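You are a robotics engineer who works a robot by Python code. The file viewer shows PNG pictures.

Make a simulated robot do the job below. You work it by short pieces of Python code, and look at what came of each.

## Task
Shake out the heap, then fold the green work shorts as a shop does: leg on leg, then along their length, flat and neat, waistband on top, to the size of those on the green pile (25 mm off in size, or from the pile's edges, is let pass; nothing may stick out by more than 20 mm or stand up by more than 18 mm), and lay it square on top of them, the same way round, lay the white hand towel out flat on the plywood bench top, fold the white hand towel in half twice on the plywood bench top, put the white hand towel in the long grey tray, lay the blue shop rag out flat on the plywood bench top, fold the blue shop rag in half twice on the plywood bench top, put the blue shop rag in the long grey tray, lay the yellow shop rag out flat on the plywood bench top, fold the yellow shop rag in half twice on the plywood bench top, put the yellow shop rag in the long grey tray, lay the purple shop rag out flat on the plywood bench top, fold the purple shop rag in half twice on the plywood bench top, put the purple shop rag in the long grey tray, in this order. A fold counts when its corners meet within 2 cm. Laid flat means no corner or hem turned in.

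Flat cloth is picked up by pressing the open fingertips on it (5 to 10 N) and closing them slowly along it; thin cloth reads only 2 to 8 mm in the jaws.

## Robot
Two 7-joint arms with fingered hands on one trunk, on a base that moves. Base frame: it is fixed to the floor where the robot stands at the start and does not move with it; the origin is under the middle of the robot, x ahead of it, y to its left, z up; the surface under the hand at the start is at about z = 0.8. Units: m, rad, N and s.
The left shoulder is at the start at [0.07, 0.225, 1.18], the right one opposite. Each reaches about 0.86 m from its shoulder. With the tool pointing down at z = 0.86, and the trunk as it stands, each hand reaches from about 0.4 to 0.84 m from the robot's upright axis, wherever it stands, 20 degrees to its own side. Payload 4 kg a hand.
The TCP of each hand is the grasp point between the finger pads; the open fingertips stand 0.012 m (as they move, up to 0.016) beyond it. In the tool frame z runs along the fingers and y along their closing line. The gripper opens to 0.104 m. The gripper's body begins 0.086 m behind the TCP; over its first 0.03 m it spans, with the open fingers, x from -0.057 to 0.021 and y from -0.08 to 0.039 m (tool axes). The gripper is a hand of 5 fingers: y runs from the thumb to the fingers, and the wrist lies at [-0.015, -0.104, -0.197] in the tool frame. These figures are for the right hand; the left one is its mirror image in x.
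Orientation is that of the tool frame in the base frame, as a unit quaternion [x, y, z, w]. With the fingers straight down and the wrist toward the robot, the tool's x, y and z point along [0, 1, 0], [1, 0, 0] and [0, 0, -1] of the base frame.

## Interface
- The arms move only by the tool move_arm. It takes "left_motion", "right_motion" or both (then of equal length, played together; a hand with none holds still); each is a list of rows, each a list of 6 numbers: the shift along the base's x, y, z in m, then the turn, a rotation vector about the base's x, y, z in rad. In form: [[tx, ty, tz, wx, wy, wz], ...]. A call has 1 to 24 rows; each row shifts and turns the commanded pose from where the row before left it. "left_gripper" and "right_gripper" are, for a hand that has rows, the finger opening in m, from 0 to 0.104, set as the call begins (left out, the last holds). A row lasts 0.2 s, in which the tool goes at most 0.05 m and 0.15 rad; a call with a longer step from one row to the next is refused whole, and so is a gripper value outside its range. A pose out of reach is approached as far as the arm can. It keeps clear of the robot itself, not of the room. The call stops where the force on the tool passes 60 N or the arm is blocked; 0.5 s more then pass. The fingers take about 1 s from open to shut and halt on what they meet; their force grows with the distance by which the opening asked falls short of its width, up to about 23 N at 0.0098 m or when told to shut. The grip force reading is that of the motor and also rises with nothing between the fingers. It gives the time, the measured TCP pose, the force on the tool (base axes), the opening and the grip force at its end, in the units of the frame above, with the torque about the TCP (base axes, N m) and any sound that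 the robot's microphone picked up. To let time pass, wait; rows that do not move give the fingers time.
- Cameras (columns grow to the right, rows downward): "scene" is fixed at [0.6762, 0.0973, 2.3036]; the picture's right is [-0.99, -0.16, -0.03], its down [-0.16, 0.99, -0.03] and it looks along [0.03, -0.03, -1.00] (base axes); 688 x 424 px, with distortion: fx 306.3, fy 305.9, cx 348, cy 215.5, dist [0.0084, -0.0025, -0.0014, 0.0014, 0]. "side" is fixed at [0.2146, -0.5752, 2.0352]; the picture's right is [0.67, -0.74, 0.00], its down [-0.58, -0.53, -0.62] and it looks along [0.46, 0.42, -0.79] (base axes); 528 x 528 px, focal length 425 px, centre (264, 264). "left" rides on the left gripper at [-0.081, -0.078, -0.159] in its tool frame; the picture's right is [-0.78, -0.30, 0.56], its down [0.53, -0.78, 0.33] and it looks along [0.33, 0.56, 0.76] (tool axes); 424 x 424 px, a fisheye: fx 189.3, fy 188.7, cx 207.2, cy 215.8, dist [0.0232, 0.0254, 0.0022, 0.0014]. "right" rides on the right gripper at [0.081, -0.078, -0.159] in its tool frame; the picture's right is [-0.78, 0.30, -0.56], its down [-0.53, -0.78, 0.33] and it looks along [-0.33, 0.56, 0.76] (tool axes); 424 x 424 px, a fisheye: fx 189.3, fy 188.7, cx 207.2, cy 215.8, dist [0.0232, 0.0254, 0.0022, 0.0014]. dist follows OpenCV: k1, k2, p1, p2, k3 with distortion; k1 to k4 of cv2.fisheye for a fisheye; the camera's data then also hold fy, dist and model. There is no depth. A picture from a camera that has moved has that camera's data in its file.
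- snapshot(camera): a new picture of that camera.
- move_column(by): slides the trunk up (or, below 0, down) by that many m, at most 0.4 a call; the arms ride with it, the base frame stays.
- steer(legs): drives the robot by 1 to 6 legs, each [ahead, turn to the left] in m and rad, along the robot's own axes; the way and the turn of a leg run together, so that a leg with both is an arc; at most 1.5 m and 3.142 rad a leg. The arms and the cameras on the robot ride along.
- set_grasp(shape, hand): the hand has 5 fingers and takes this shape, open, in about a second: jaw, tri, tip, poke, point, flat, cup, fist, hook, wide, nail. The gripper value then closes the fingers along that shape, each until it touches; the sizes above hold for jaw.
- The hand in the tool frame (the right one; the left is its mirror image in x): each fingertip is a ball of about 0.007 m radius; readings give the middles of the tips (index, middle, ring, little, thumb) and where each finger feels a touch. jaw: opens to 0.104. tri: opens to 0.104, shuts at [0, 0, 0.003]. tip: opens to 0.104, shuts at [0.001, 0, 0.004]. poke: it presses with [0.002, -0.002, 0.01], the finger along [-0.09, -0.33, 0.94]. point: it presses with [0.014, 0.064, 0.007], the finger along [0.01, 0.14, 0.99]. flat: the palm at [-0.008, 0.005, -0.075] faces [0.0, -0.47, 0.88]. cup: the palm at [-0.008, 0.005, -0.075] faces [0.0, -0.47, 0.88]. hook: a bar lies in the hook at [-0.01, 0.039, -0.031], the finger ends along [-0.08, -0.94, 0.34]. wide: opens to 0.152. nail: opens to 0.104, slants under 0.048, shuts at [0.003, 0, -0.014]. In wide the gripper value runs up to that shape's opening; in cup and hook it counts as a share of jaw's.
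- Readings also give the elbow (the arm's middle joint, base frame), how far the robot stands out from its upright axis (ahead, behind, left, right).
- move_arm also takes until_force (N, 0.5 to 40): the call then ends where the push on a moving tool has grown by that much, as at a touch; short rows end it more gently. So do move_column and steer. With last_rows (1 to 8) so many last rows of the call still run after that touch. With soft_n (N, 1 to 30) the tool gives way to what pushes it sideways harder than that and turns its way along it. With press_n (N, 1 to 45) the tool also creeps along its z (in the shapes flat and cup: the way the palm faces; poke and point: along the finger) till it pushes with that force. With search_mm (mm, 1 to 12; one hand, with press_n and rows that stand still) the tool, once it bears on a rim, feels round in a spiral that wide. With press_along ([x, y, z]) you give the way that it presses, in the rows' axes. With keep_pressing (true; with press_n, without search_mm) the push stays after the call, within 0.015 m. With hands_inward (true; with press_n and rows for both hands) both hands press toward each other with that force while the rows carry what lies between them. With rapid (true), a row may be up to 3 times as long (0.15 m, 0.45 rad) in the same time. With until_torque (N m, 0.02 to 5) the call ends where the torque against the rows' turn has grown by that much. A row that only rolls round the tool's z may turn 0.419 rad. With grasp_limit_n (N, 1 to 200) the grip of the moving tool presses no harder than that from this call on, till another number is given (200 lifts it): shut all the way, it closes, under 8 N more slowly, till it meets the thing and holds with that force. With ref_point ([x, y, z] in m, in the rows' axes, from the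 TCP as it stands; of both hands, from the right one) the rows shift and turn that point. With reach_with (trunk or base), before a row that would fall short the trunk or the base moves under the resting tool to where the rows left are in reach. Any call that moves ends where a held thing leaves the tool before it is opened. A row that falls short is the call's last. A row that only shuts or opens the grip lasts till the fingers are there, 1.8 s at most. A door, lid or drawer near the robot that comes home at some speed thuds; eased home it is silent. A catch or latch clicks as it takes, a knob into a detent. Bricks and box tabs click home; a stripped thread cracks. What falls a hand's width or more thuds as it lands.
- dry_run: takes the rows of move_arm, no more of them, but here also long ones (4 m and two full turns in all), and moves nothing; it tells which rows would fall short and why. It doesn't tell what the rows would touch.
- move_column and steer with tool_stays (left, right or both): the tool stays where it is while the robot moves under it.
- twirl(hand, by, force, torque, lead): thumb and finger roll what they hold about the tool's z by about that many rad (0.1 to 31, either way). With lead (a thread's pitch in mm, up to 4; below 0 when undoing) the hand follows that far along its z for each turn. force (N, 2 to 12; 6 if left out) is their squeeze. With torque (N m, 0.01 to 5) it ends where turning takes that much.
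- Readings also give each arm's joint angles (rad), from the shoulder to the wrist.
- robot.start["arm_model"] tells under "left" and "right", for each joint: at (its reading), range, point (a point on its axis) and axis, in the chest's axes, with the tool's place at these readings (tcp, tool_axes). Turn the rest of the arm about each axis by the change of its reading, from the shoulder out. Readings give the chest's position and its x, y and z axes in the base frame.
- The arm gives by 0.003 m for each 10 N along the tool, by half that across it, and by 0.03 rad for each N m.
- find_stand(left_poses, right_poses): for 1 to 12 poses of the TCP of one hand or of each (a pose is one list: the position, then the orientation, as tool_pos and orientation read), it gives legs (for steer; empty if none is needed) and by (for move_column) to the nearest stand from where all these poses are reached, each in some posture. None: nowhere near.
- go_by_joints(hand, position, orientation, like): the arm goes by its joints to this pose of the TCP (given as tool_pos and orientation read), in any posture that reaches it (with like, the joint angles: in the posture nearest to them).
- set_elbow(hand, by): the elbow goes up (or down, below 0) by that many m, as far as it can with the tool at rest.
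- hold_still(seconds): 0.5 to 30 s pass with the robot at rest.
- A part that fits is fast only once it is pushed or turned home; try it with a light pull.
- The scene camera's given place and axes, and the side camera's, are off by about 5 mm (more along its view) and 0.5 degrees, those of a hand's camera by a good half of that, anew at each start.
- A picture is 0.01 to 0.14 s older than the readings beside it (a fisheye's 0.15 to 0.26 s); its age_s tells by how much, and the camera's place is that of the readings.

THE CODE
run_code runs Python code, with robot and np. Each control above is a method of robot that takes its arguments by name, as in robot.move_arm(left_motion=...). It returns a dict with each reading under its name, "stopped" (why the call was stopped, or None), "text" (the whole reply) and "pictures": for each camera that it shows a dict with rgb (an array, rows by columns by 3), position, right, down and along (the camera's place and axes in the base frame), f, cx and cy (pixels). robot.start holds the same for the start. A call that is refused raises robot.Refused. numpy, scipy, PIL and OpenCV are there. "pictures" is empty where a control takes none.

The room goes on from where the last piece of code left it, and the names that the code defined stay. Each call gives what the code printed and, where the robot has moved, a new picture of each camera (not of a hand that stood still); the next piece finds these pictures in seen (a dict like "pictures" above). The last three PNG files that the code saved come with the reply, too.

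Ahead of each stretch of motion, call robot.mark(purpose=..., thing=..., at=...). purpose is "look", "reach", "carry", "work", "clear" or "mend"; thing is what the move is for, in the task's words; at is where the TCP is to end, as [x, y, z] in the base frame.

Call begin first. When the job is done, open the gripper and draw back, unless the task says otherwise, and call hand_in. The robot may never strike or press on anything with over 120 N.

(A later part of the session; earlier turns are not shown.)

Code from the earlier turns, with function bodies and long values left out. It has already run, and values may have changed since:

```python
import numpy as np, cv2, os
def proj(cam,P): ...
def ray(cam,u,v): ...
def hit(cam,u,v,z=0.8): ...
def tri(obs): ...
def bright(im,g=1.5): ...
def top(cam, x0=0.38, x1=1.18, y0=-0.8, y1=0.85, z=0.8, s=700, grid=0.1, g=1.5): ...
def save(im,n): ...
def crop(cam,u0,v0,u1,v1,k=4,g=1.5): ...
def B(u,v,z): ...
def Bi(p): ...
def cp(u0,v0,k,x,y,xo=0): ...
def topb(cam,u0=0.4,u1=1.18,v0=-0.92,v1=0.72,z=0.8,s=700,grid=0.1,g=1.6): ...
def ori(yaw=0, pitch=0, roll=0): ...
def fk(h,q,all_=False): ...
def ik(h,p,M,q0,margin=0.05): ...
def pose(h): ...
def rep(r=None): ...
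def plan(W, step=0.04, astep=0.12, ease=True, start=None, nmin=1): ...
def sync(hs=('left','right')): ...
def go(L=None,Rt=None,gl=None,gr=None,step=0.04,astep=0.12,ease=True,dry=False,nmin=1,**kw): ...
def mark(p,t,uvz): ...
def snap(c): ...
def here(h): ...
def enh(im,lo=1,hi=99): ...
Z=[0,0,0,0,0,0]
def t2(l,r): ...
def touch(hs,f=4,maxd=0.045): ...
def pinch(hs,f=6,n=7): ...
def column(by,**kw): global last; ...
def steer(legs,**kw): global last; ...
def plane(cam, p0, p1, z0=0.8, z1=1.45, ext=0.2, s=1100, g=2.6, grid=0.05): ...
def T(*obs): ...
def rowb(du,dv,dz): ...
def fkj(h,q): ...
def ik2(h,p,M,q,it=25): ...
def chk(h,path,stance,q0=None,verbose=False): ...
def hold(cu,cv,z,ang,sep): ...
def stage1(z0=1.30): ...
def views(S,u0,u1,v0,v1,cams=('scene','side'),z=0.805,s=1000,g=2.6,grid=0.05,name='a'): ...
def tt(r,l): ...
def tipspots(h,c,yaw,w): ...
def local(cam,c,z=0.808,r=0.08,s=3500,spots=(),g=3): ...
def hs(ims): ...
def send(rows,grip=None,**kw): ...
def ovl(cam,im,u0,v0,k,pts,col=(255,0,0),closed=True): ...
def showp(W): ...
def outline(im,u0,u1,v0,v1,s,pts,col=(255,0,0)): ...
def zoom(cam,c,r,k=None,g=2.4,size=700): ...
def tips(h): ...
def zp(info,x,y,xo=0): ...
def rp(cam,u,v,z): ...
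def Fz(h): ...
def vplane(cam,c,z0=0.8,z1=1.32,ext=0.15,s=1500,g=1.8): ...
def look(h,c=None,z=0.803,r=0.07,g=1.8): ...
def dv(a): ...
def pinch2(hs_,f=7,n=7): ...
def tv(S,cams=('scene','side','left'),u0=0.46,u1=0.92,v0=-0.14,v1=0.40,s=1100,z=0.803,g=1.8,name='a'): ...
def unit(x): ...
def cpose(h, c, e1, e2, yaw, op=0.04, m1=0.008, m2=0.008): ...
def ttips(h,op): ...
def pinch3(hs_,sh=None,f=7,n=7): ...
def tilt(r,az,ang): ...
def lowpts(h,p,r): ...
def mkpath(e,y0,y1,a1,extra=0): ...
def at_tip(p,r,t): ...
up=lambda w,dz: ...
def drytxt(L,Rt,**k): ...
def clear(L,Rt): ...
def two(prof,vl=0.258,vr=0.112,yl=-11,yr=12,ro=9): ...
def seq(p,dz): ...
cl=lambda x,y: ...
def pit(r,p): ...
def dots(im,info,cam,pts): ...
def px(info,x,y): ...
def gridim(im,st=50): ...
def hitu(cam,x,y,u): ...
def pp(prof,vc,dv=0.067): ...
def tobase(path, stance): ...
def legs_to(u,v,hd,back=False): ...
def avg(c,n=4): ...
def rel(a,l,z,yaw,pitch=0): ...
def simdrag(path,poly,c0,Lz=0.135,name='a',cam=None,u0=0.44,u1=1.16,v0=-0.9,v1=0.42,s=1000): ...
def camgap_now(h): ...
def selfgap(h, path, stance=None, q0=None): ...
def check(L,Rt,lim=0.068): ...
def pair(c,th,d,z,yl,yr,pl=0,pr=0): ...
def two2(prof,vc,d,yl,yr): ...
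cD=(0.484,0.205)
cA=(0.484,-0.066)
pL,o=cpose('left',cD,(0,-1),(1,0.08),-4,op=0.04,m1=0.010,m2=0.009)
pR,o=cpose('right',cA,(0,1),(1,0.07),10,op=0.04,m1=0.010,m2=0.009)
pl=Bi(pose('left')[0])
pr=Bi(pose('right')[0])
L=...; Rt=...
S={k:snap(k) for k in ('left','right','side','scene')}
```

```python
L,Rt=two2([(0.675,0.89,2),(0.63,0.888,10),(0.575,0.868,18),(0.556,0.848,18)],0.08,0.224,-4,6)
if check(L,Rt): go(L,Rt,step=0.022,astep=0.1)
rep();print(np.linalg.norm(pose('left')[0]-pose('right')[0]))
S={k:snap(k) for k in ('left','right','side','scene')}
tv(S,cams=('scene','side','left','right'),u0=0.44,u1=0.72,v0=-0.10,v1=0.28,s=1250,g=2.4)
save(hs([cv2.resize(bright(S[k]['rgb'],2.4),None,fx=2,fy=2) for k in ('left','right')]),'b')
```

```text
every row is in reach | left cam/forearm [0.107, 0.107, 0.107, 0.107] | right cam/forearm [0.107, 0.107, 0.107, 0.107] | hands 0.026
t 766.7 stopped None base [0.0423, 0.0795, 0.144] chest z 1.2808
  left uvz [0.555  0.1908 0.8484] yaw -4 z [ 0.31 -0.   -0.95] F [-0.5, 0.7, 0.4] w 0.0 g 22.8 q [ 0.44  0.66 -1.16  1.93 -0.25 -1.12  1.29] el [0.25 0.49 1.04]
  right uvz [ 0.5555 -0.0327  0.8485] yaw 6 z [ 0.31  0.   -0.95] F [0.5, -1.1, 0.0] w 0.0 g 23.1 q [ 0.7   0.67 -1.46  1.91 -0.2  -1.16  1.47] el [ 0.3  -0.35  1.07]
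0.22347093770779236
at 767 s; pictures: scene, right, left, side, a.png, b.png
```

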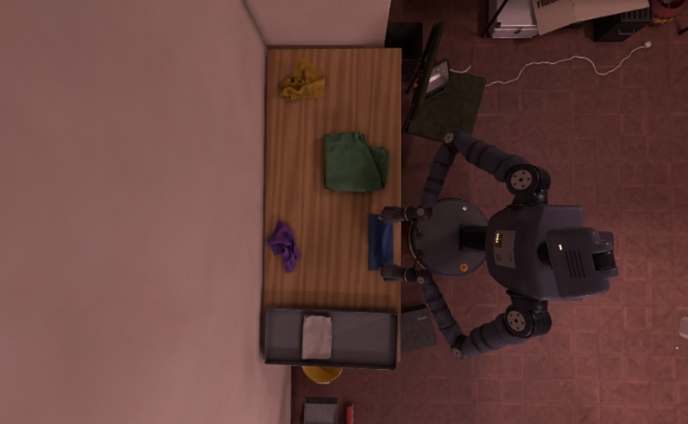

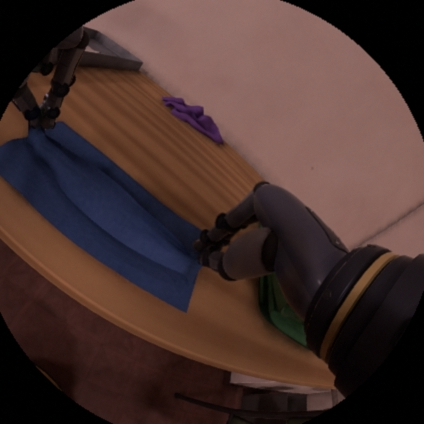

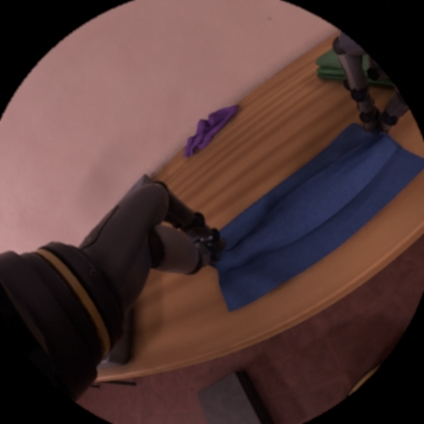

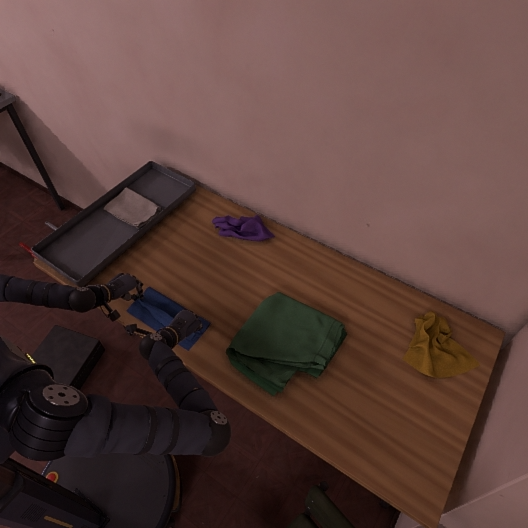

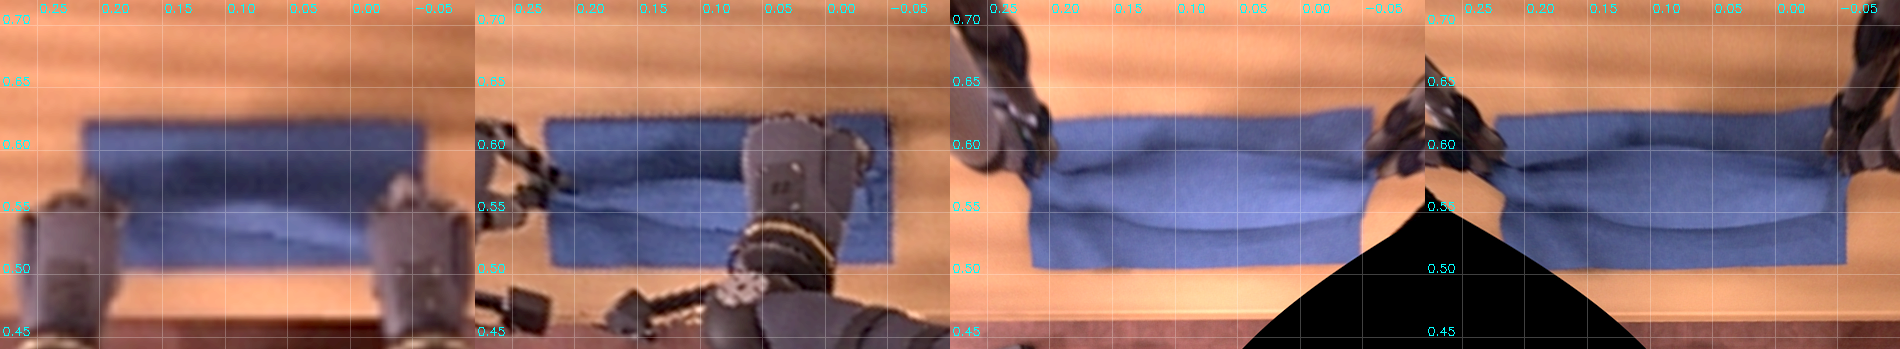

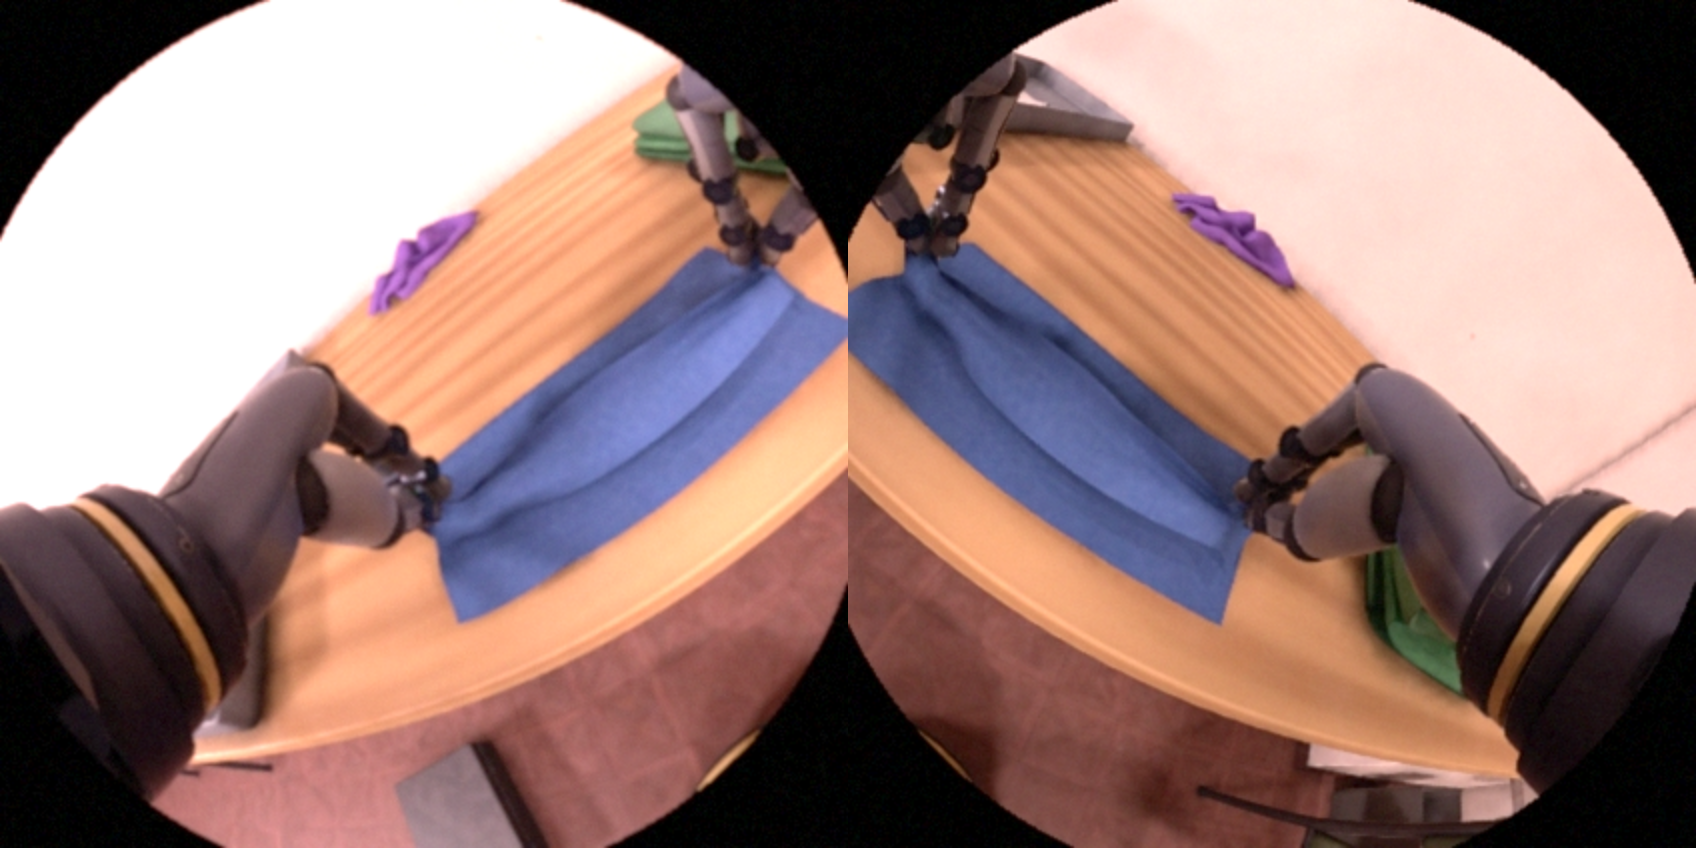

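```python
SB={k:avg(k,3) for k in ('left','right','side')}
c=(0.545,0.19,0.83)
ims=[zoom(SB['left'],c,38,g=3.2,size=640),zoom(SB['right'],c,32,g=3.2,size=640),zoom(SB['side'],c,16,g=3.2,size=640)]
save(hs([gridim(i[0]) for i in ims]),'a')
c=(0.545,-0.035,0.83)
ims2=[zoom(SB['left'],c,32,g=3.2,size=640),zoom(SB['right'],c,38,g=3.2,size=640)]
save(hs([gridim(i[0]) for i in ims2]),'b')
```

```text
at 767 s; pictures: a.png, b.png
```

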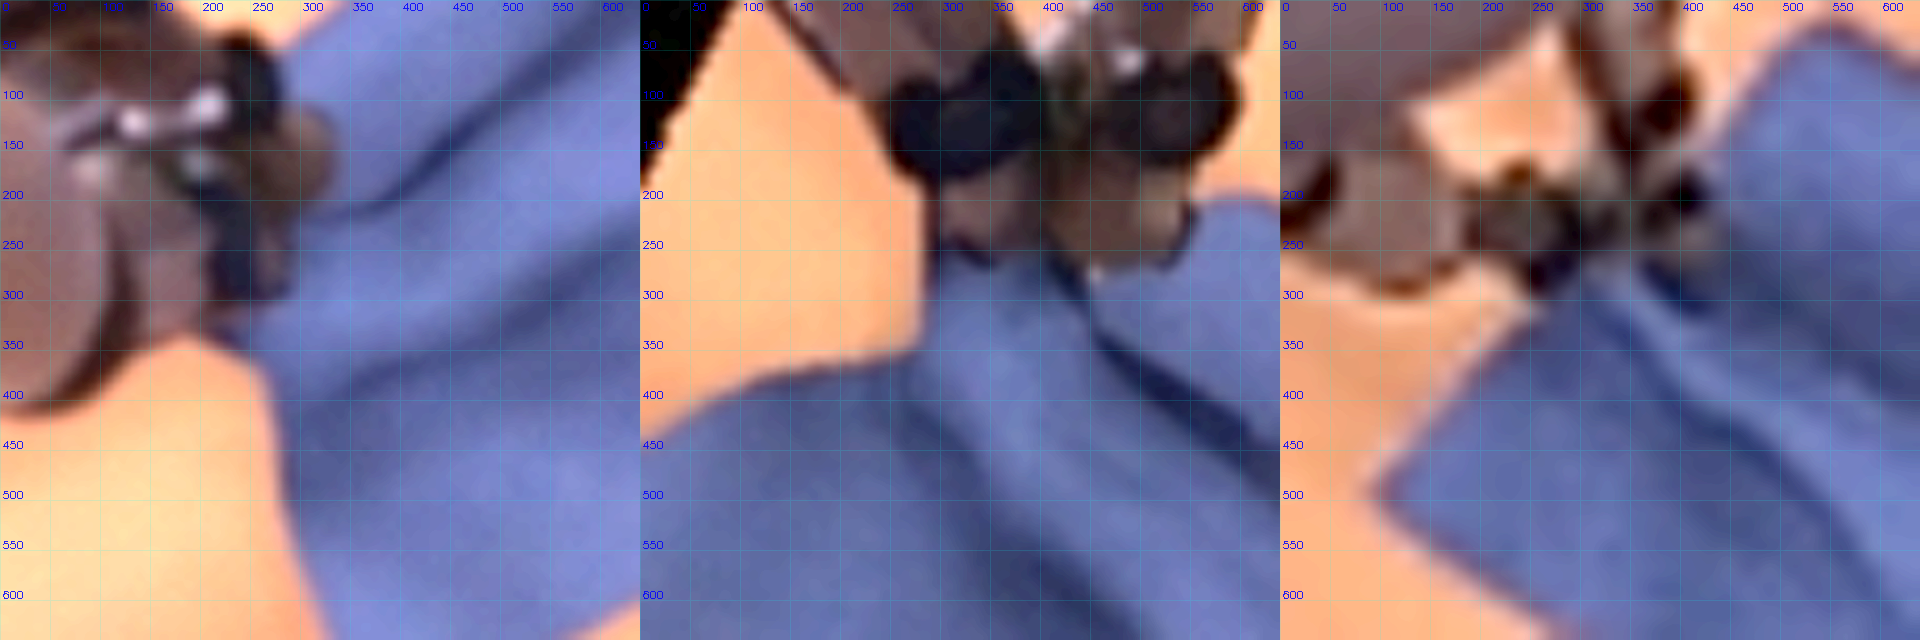

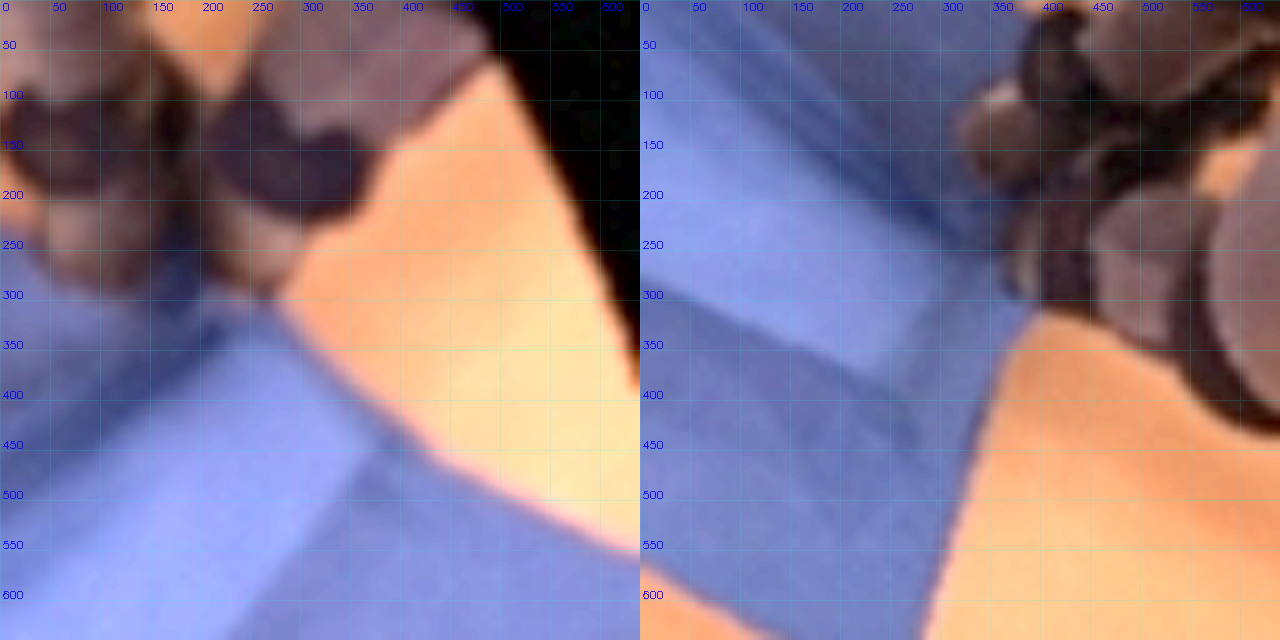

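```python
L,Rt=two2([(0.562,0.862,26),(0.56,0.862,38)],0.079,0.226,-4,6)
if check(L,Rt): go(L,Rt,step=0.015,astep=0.1)
rep()
SB={k:snap(k) for k in ('left','right','side')}
c=(0.545,0.19,0.84)
ims=[zoom(SB['left'],c,45,g=3.2,size=640),zoom(SB['right'],c,40,g=3.2,size=640),zoom(SB['side'],c,18,g=3.2,size=640)]
save(hs([gridim(i[0]) for i in ims]),'a')
save(hs([cv2.resize(bright(SB[k]['rgb'],2.4),None,fx=2,fy=2) for k in ('left','right')]),'b')
```

```text
every row is in reach | left cam/forearm [0.107, 0.107] | right cam/forearm [0.107, 0.107] | hands 0.026
t 768.4 stopped None base [0.0423, 0.0795, 0.144] chest z 1.2801
  left uvz [0.5592 0.1909 0.8634] yaw -5 z [ 0.62  0.   -0.78] F [-0.1, 0.6, 0.0] w 0.0 g 22.6 q [ 0.31  0.65 -1.18  1.88 -0.84 -1.06  1.58] el [0.22 0.48 1.02]
  right uvz [ 0.5618 -0.0355  0.8639] yaw 8 z [ 0.62  0.   -0.79] F [1.8, -1.0, 3.7] w 0.0 g 22.7 q [ 0.58  0.67 -1.51  1.87 -0.75 -1.19  1.7 ] el [ 0.27 -0.34  1.05]
at 769 s; pictures: scene, right, left, side, a.png, b.png
```

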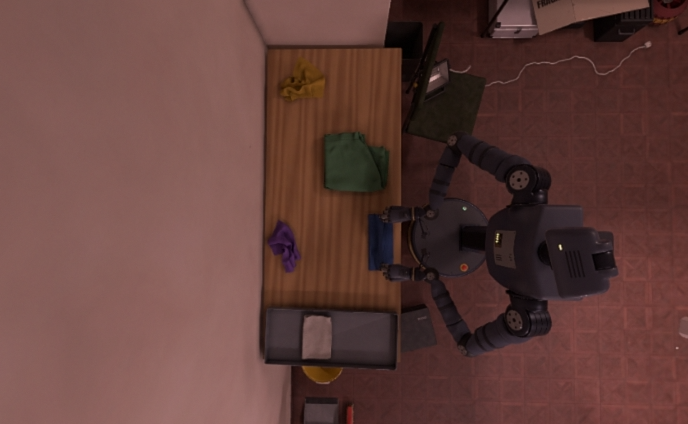

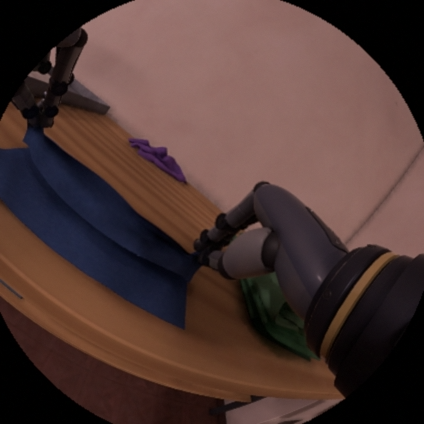

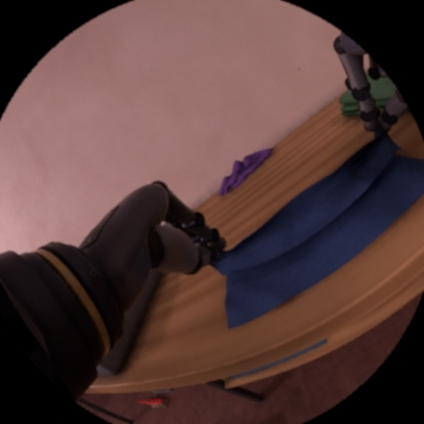

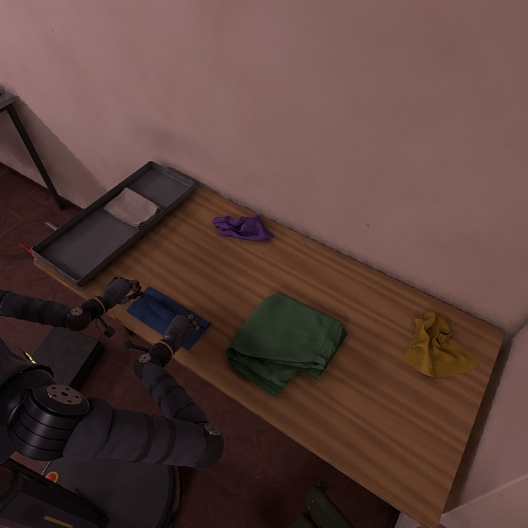

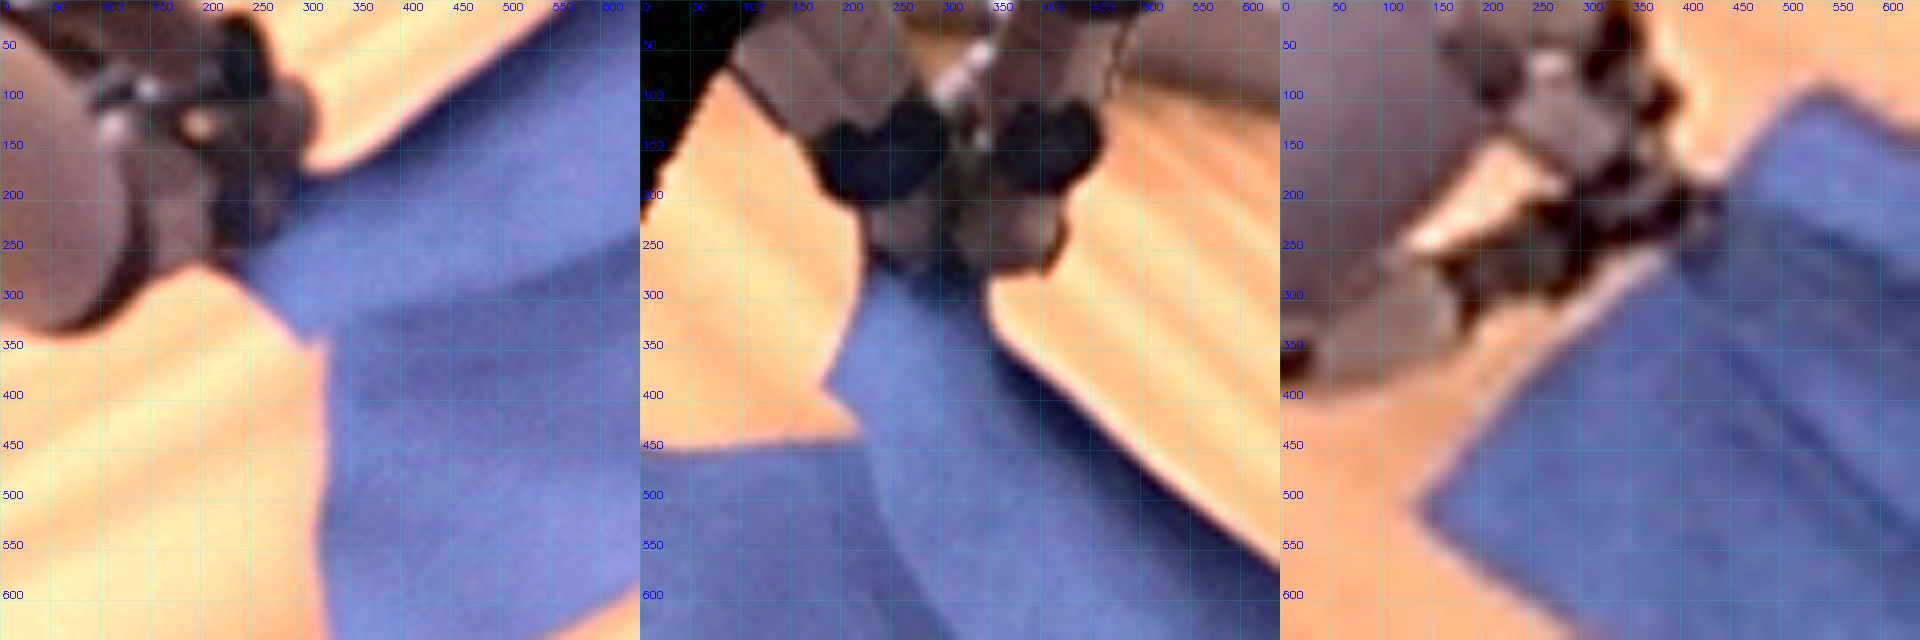

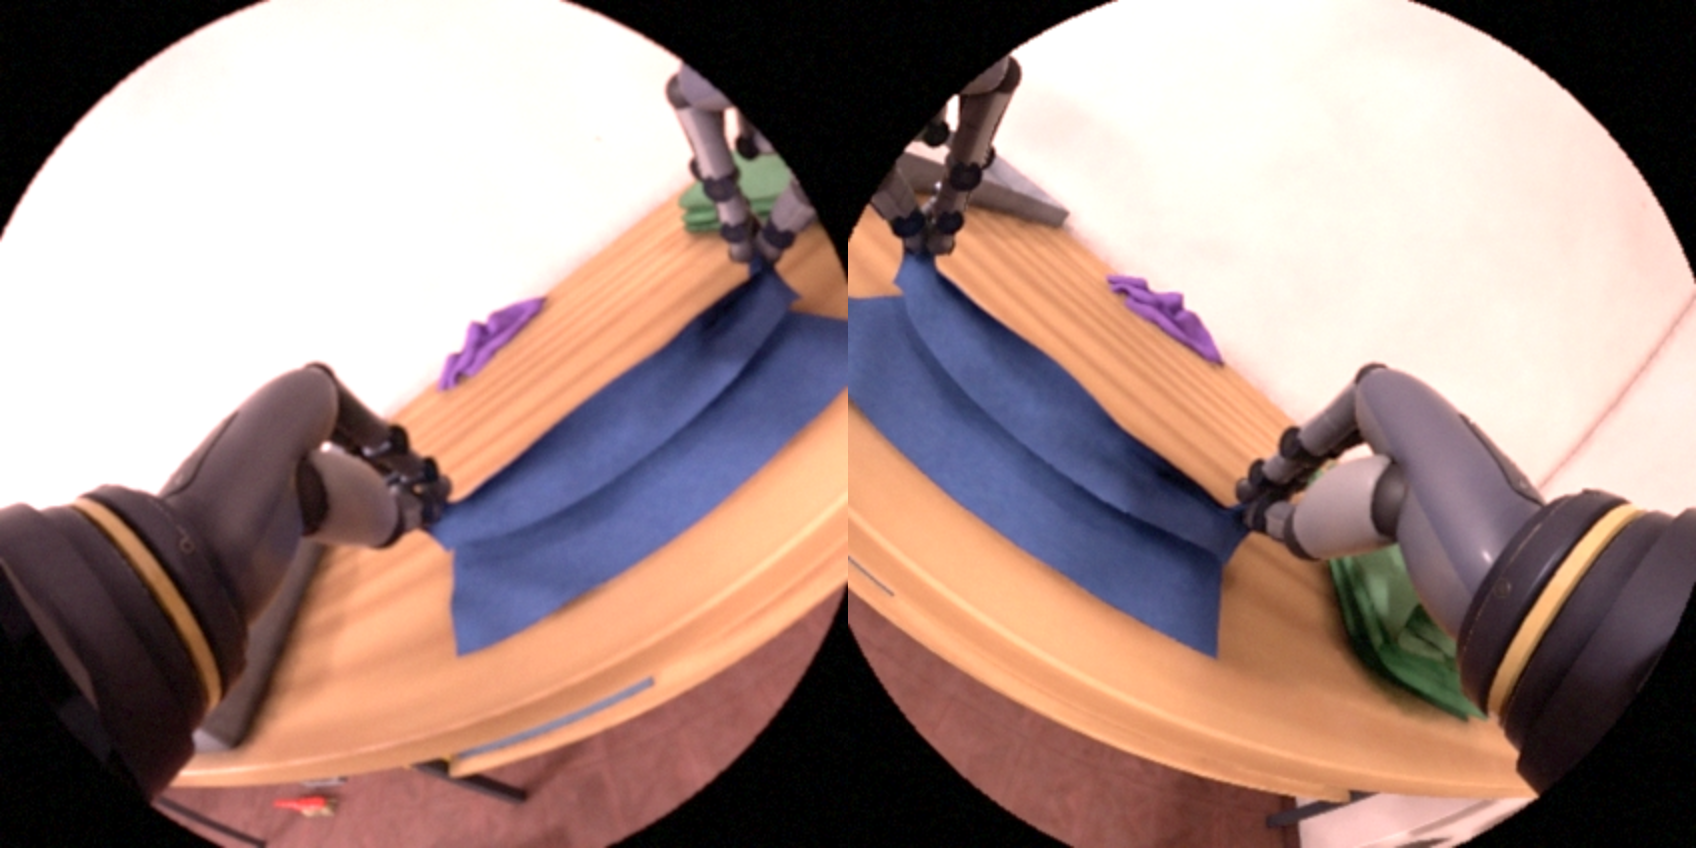

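```python
print(T((SB['left'],*px(ims[0][1],305,345)),(SB['right'],*px(ims[1][1],180,385))),tips('left')[[0,1,4]].round(3).tolist())
print(T((SB['left'],800/2-.25,297/2-.25),(SB['right'],(1228-848)/2-.25,563/2-.25)),tips('right')[[0,1,4]].round(3).tolist())
print(T((SB['left'],458/2-.25,655/2-.25),(SB['side'],*px(ims[2][1],132,510))),Bi(hit(SB['right'],(1217-848)/2-.25,658/2-.25,0.802)))
save(np.hstack([topb(c,0.46,0.68,-0.1,0.26,z=0.805,s=2400,g=2.6,grid=0.02) for c in (snap('scene'),SB['side'])]),'a')
```

```text
(array([0.5718, 0.2081, 0.8198]), array([0.001, 0.001])) [[0.559, 0.181, 0.86], [0.563, 0.2, 0.861], [0.555, 0.193, 0.856]]
(array([ 0.5752, -0.0565,  0.8105]), array([0.0007, 0.0007])) [[0.563, -0.026, 0.861], [0.566, -0.044, 0.863], [0.557, -0.039, 0.856]]
(array([0.5059, 0.2132, 0.8081]), array([0.0017, 0.0017])) [ 0.50877908 -0.05804093  0.802     ]
at 769 s; pictures: a.png
```

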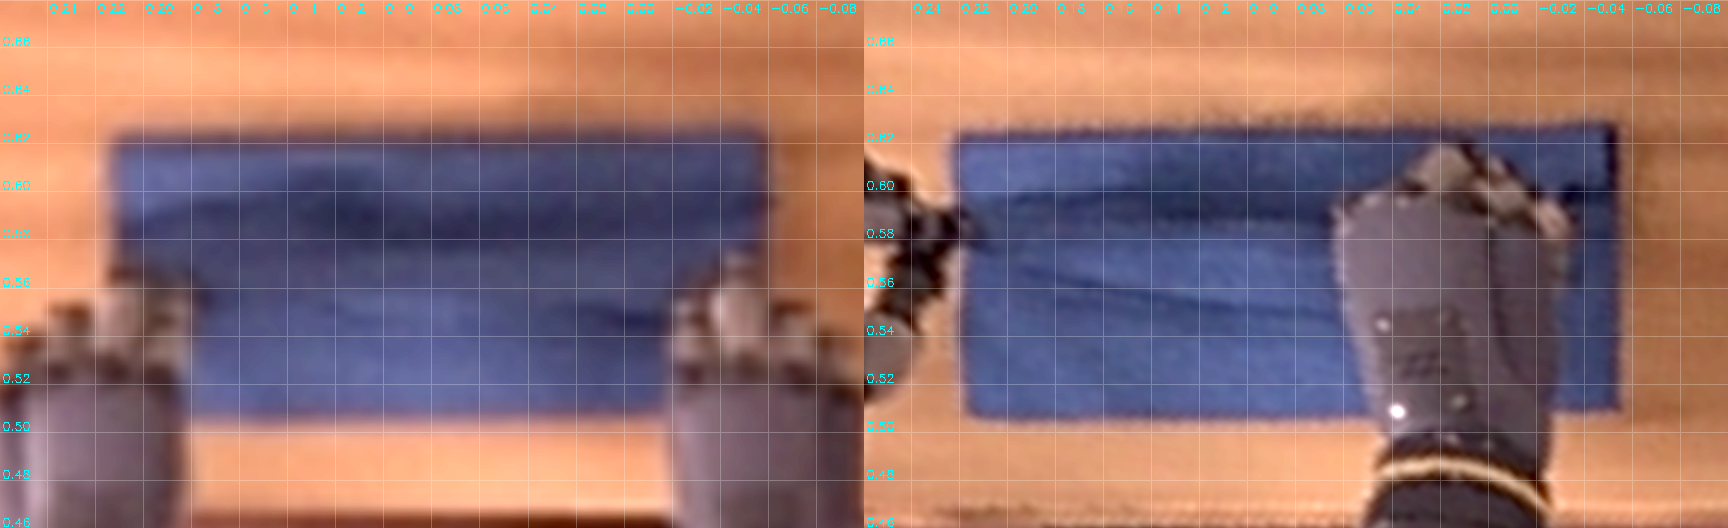

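```python
L,Rt=two2([(0.585,0.868,18),(0.61,0.868,-4),(0.588,0.86,-28),(0.566,0.842,-35)],0.078,0.226,-4,6)
if check(L,Rt): go(L,Rt,step=0.018,astep=0.13)
rep()
S={k:snap(k) for k in ('left','right','side','scene')}
tv(S,cams=('scene','side','left','right'),u0=0.46,u1=0.68,v0=-0.10,v1=0.26,s=1330,g=2.6)
save(hs([cv2.resize(bright(S[k]['rgb'],2.4),None,fx=2,fy=2) for k in ('left','right')]),'b')
```

```text
every row is in reach | left cam/forearm [0.107, 0.107, 0.107, 0.107] | right cam/forearm [0.107, 0.107, 0.107, 0.107] | hands 0.028
t 771.5 stopped None base [0.0423, 0.0795, 0.144] chest z 1.2807
  left uvz [0.5653 0.191  0.843 ] yaw -5 z [-0.57  0.01 -0.82] F [0.0, -0.5, 0.3] w 0.0 g 23.0 q [ 0.83  0.42 -1.06  1.36  0.9  -1.5   0.71] el [0.36 0.42 1.08]
  right uvz [ 0.5647 -0.0354  0.8406] yaw 7 z [-0.57 -0.   -0.82] F [-1.0, 0.9, 0.4] w 0.0 g 22.8 q [ 1.02  0.44 -1.37  1.32  1.12 -1.33  0.77] el [ 0.38 -0.28  1.12]
at 772 s; pictures: scene, right, left, side, a.png, b.png
```

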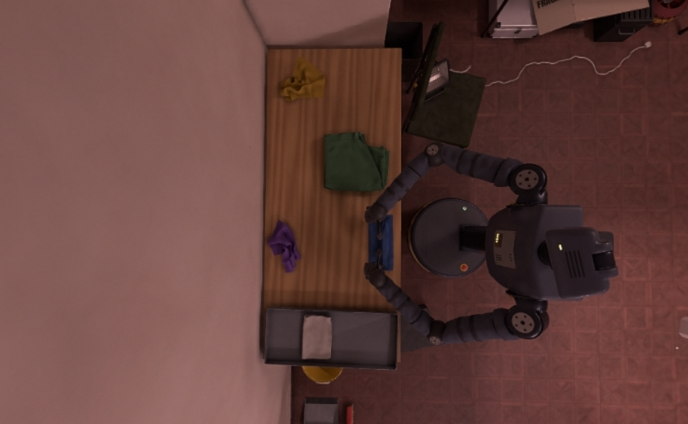

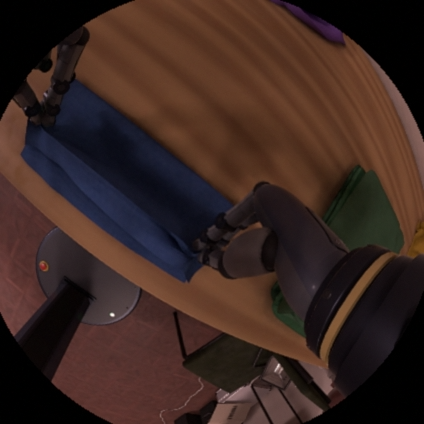

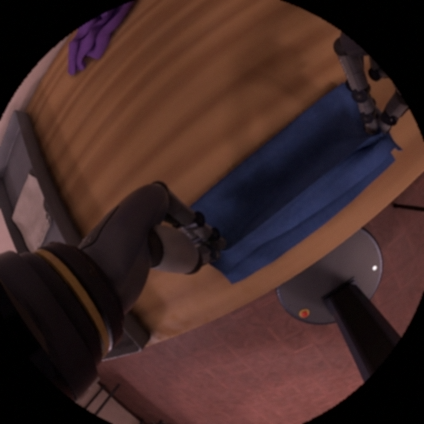

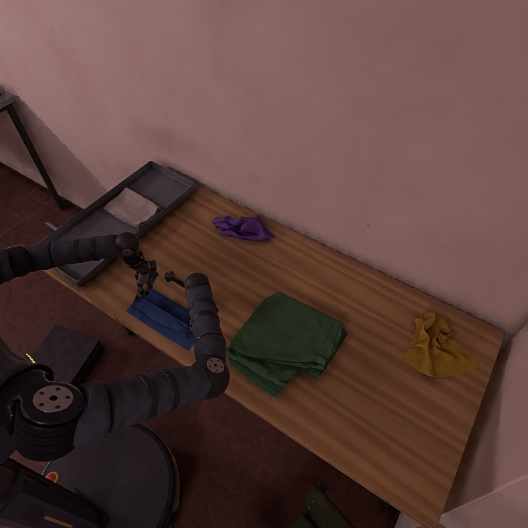

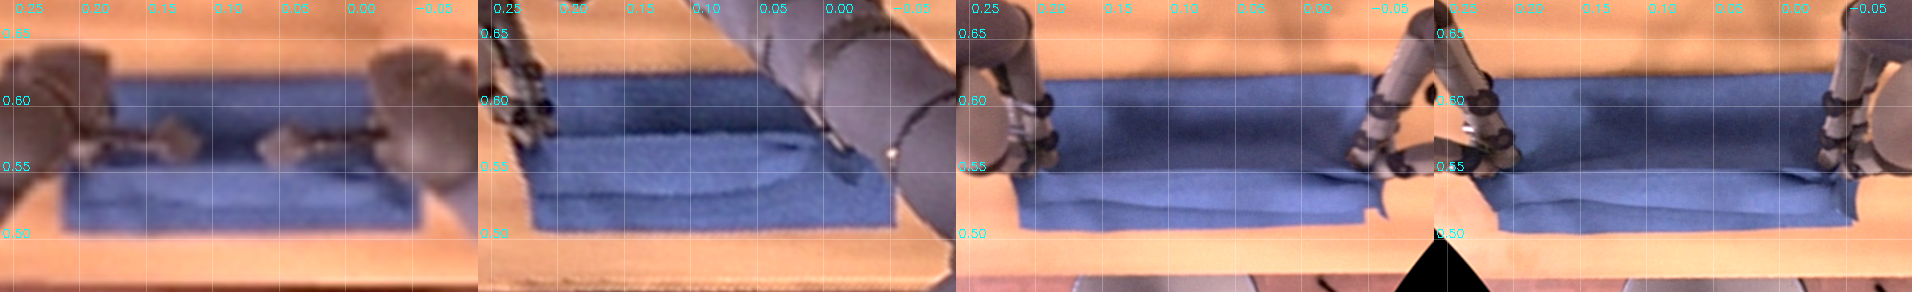

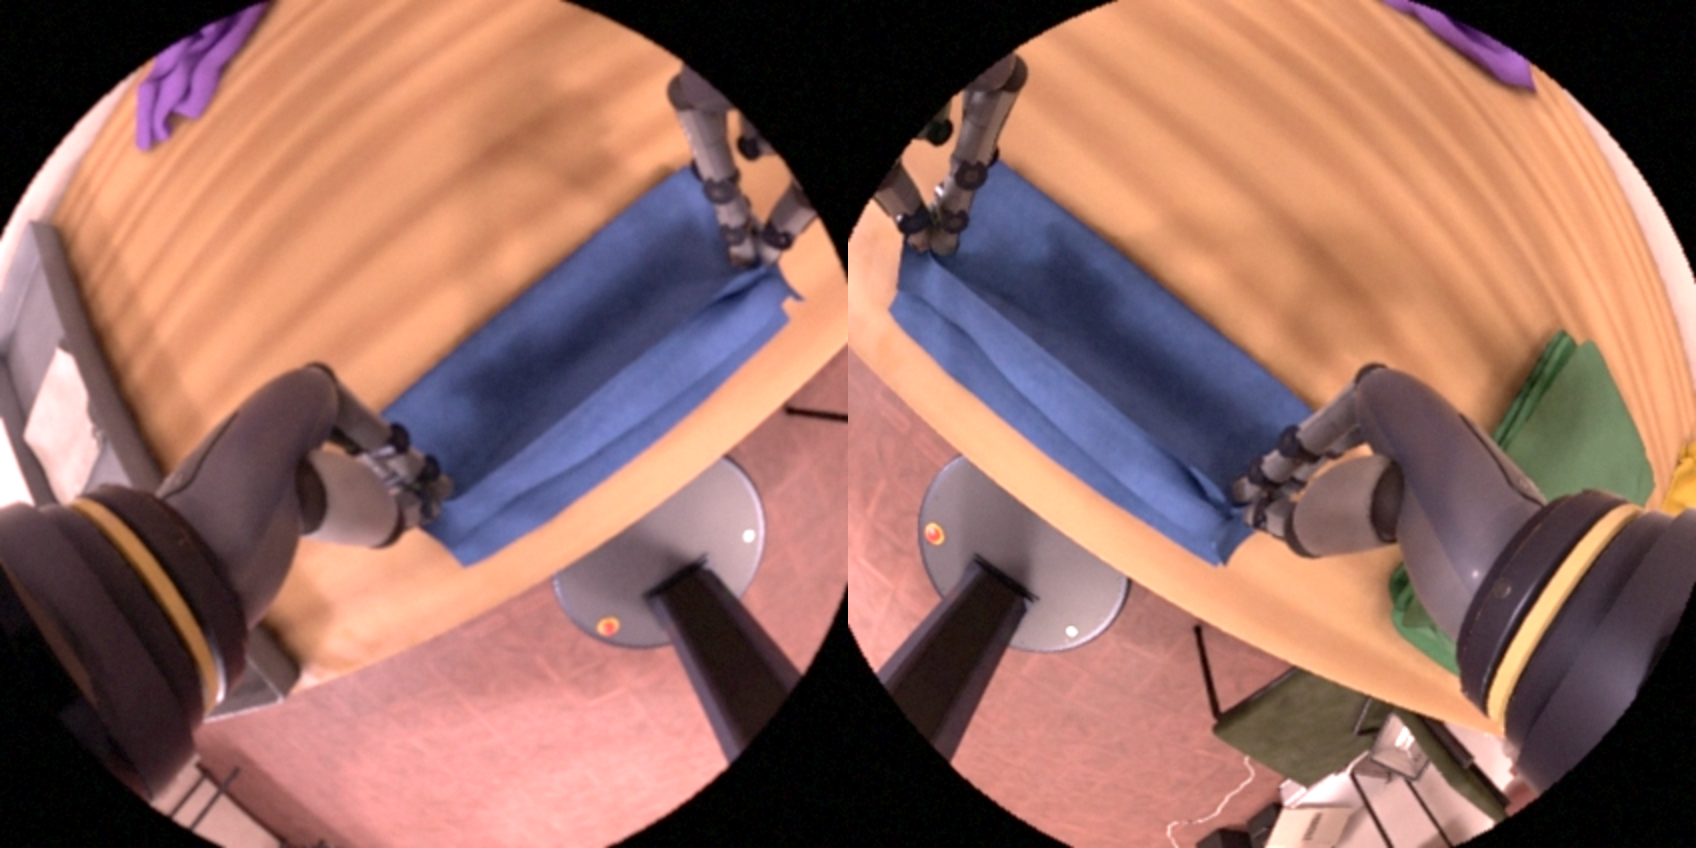

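```python
mark('mend','blue shop rag',(0.553,0.19,0.818))
L,Rt=two2([(0.60,0.88,-30),(0.65,0.893,-22),(0.682,0.878,-18)],0.078,0.226,-4,6)
if check(L,Rt): go(L,Rt,step=0.022,astep=0.13)
rep()
S={k:snap(k) for k in ('left','right','side','scene')}
tv(S,cams=('scene','side','left','right'),u0=0.46,u1=0.72,v0=-0.10,v1=0.26,s=1330,g=2.6)
```

```text
every row is in reach | left cam/forearm [0.107, 0.107, 0.107] | right cam/forearm [0.107, 0.107, 0.107] | hands 0.028
t 773.9 stopped None base [0.0423, 0.0795, 0.144] chest z 1.282
  left uvz [0.6813 0.1922 0.8781] yaw -4 z [-0.31  0.   -0.95] F [0.4, 0.4, 1.0] w 0.0 g 22.7 q [ 0.96  0.35 -1.05  1.16  0.77 -1.29  0.62] el [0.39 0.39 1.11]
  right uvz [ 0.6814 -0.034   0.8763] yaw 7 z [-0.31 -0.   -0.95] F [-0.3, -0.1, 0.2] w 0.0 g 23.1 q [ 1.12  0.36 -1.35  1.12  0.98 -1.15  0.69] el [ 0.41 -0.25  1.15]
at 774 s; pictures: scene, right, left, side, a.png
```

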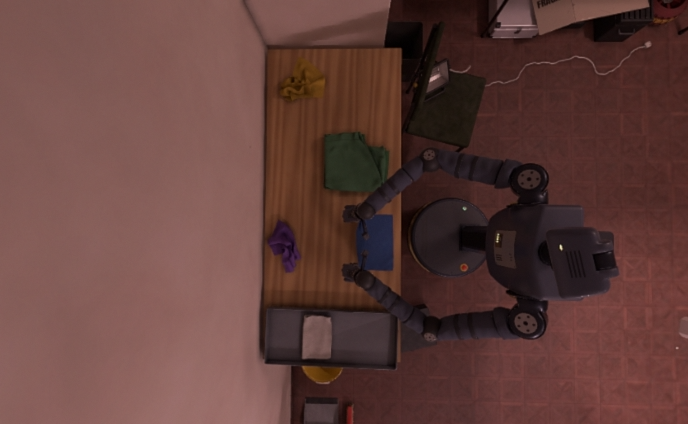

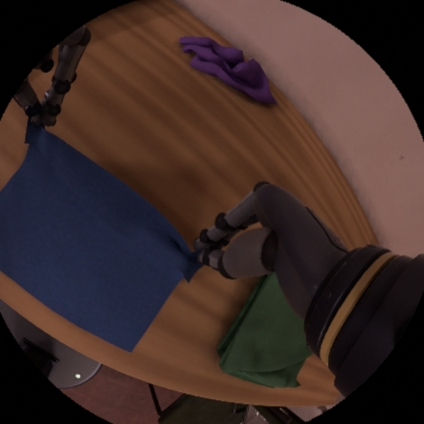

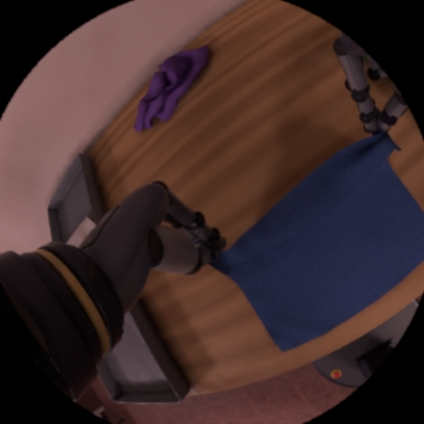

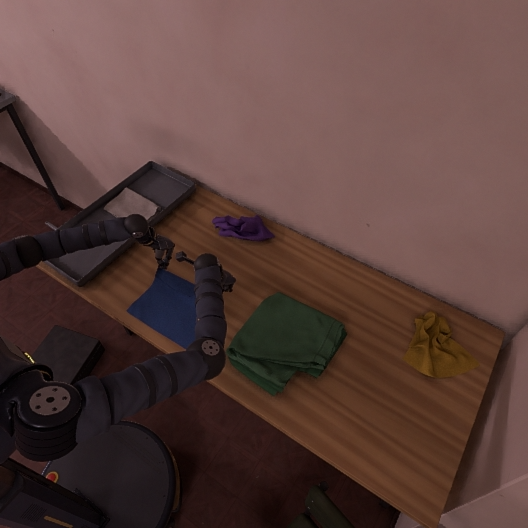

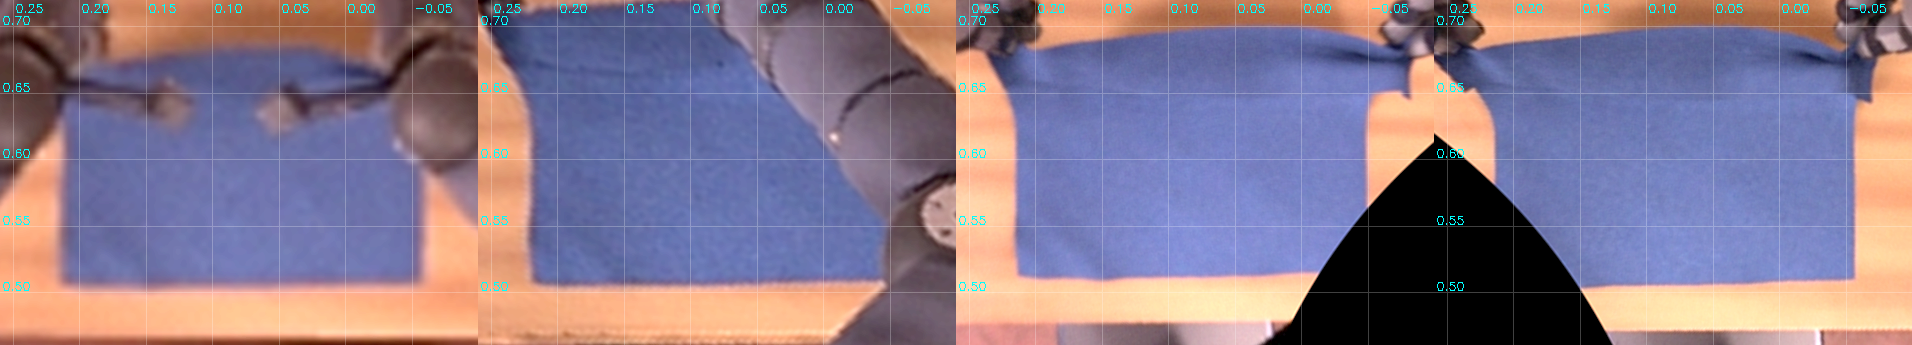

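```python
mark('work','blue shop rag',(0.553,0.19,0.818))
L,Rt=two2([(0.648,0.888,-22),(0.616,0.868,-30),(0.592,0.848,-33),(0.574,0.833,-30)],0.078,0.226,-4,6)
if check(L,Rt): go(L,Rt,step=0.018,astep=0.13)
rep()
S={k:snap(k) for k in ('left','right','side','scene')}
tv(S,cams=('scene','side','left','right'),u0=0.46,u1=0.68,v0=-0.10,v1=0.26,s=1330,g=2.6)
save(hs([cv2.resize(bright(S[k]['rgb'],2.4),None,fx=2,fy=2) for k in ('left','right')]),'b')
```

```text
every row is in reach | left cam/forearm [0.107, 0.107, 0.107, 0.107] | right cam/forearm [0.107, 0.107, 0.107, 0.107] | hands 0.028
t 776.3 stopped None base [0.0423, 0.0795, 0.144] chest z 1.2801
  left uvz [0.5736 0.1906 0.8325] yaw -5 z [-0.5  -0.   -0.87] F [1.0, -0.1, -0.2] w 0.0 g 22.6 q [ 0.82  0.45 -1.09  1.4   0.84 -1.42  0.74] el [0.35 0.42 1.08]
  right uvz [ 0.5735 -0.0355  0.8309] yaw 7 z [-0.5  -0.   -0.87] F [0.0, -0.7, -0.8] w 0.0 g 22.7 q [ 1.    0.46 -1.39  1.36  1.03 -1.26  0.81] el [ 0.38 -0.28  1.12]
at 776 s; pictures: scene, right, left, side, a.png, b.png
```

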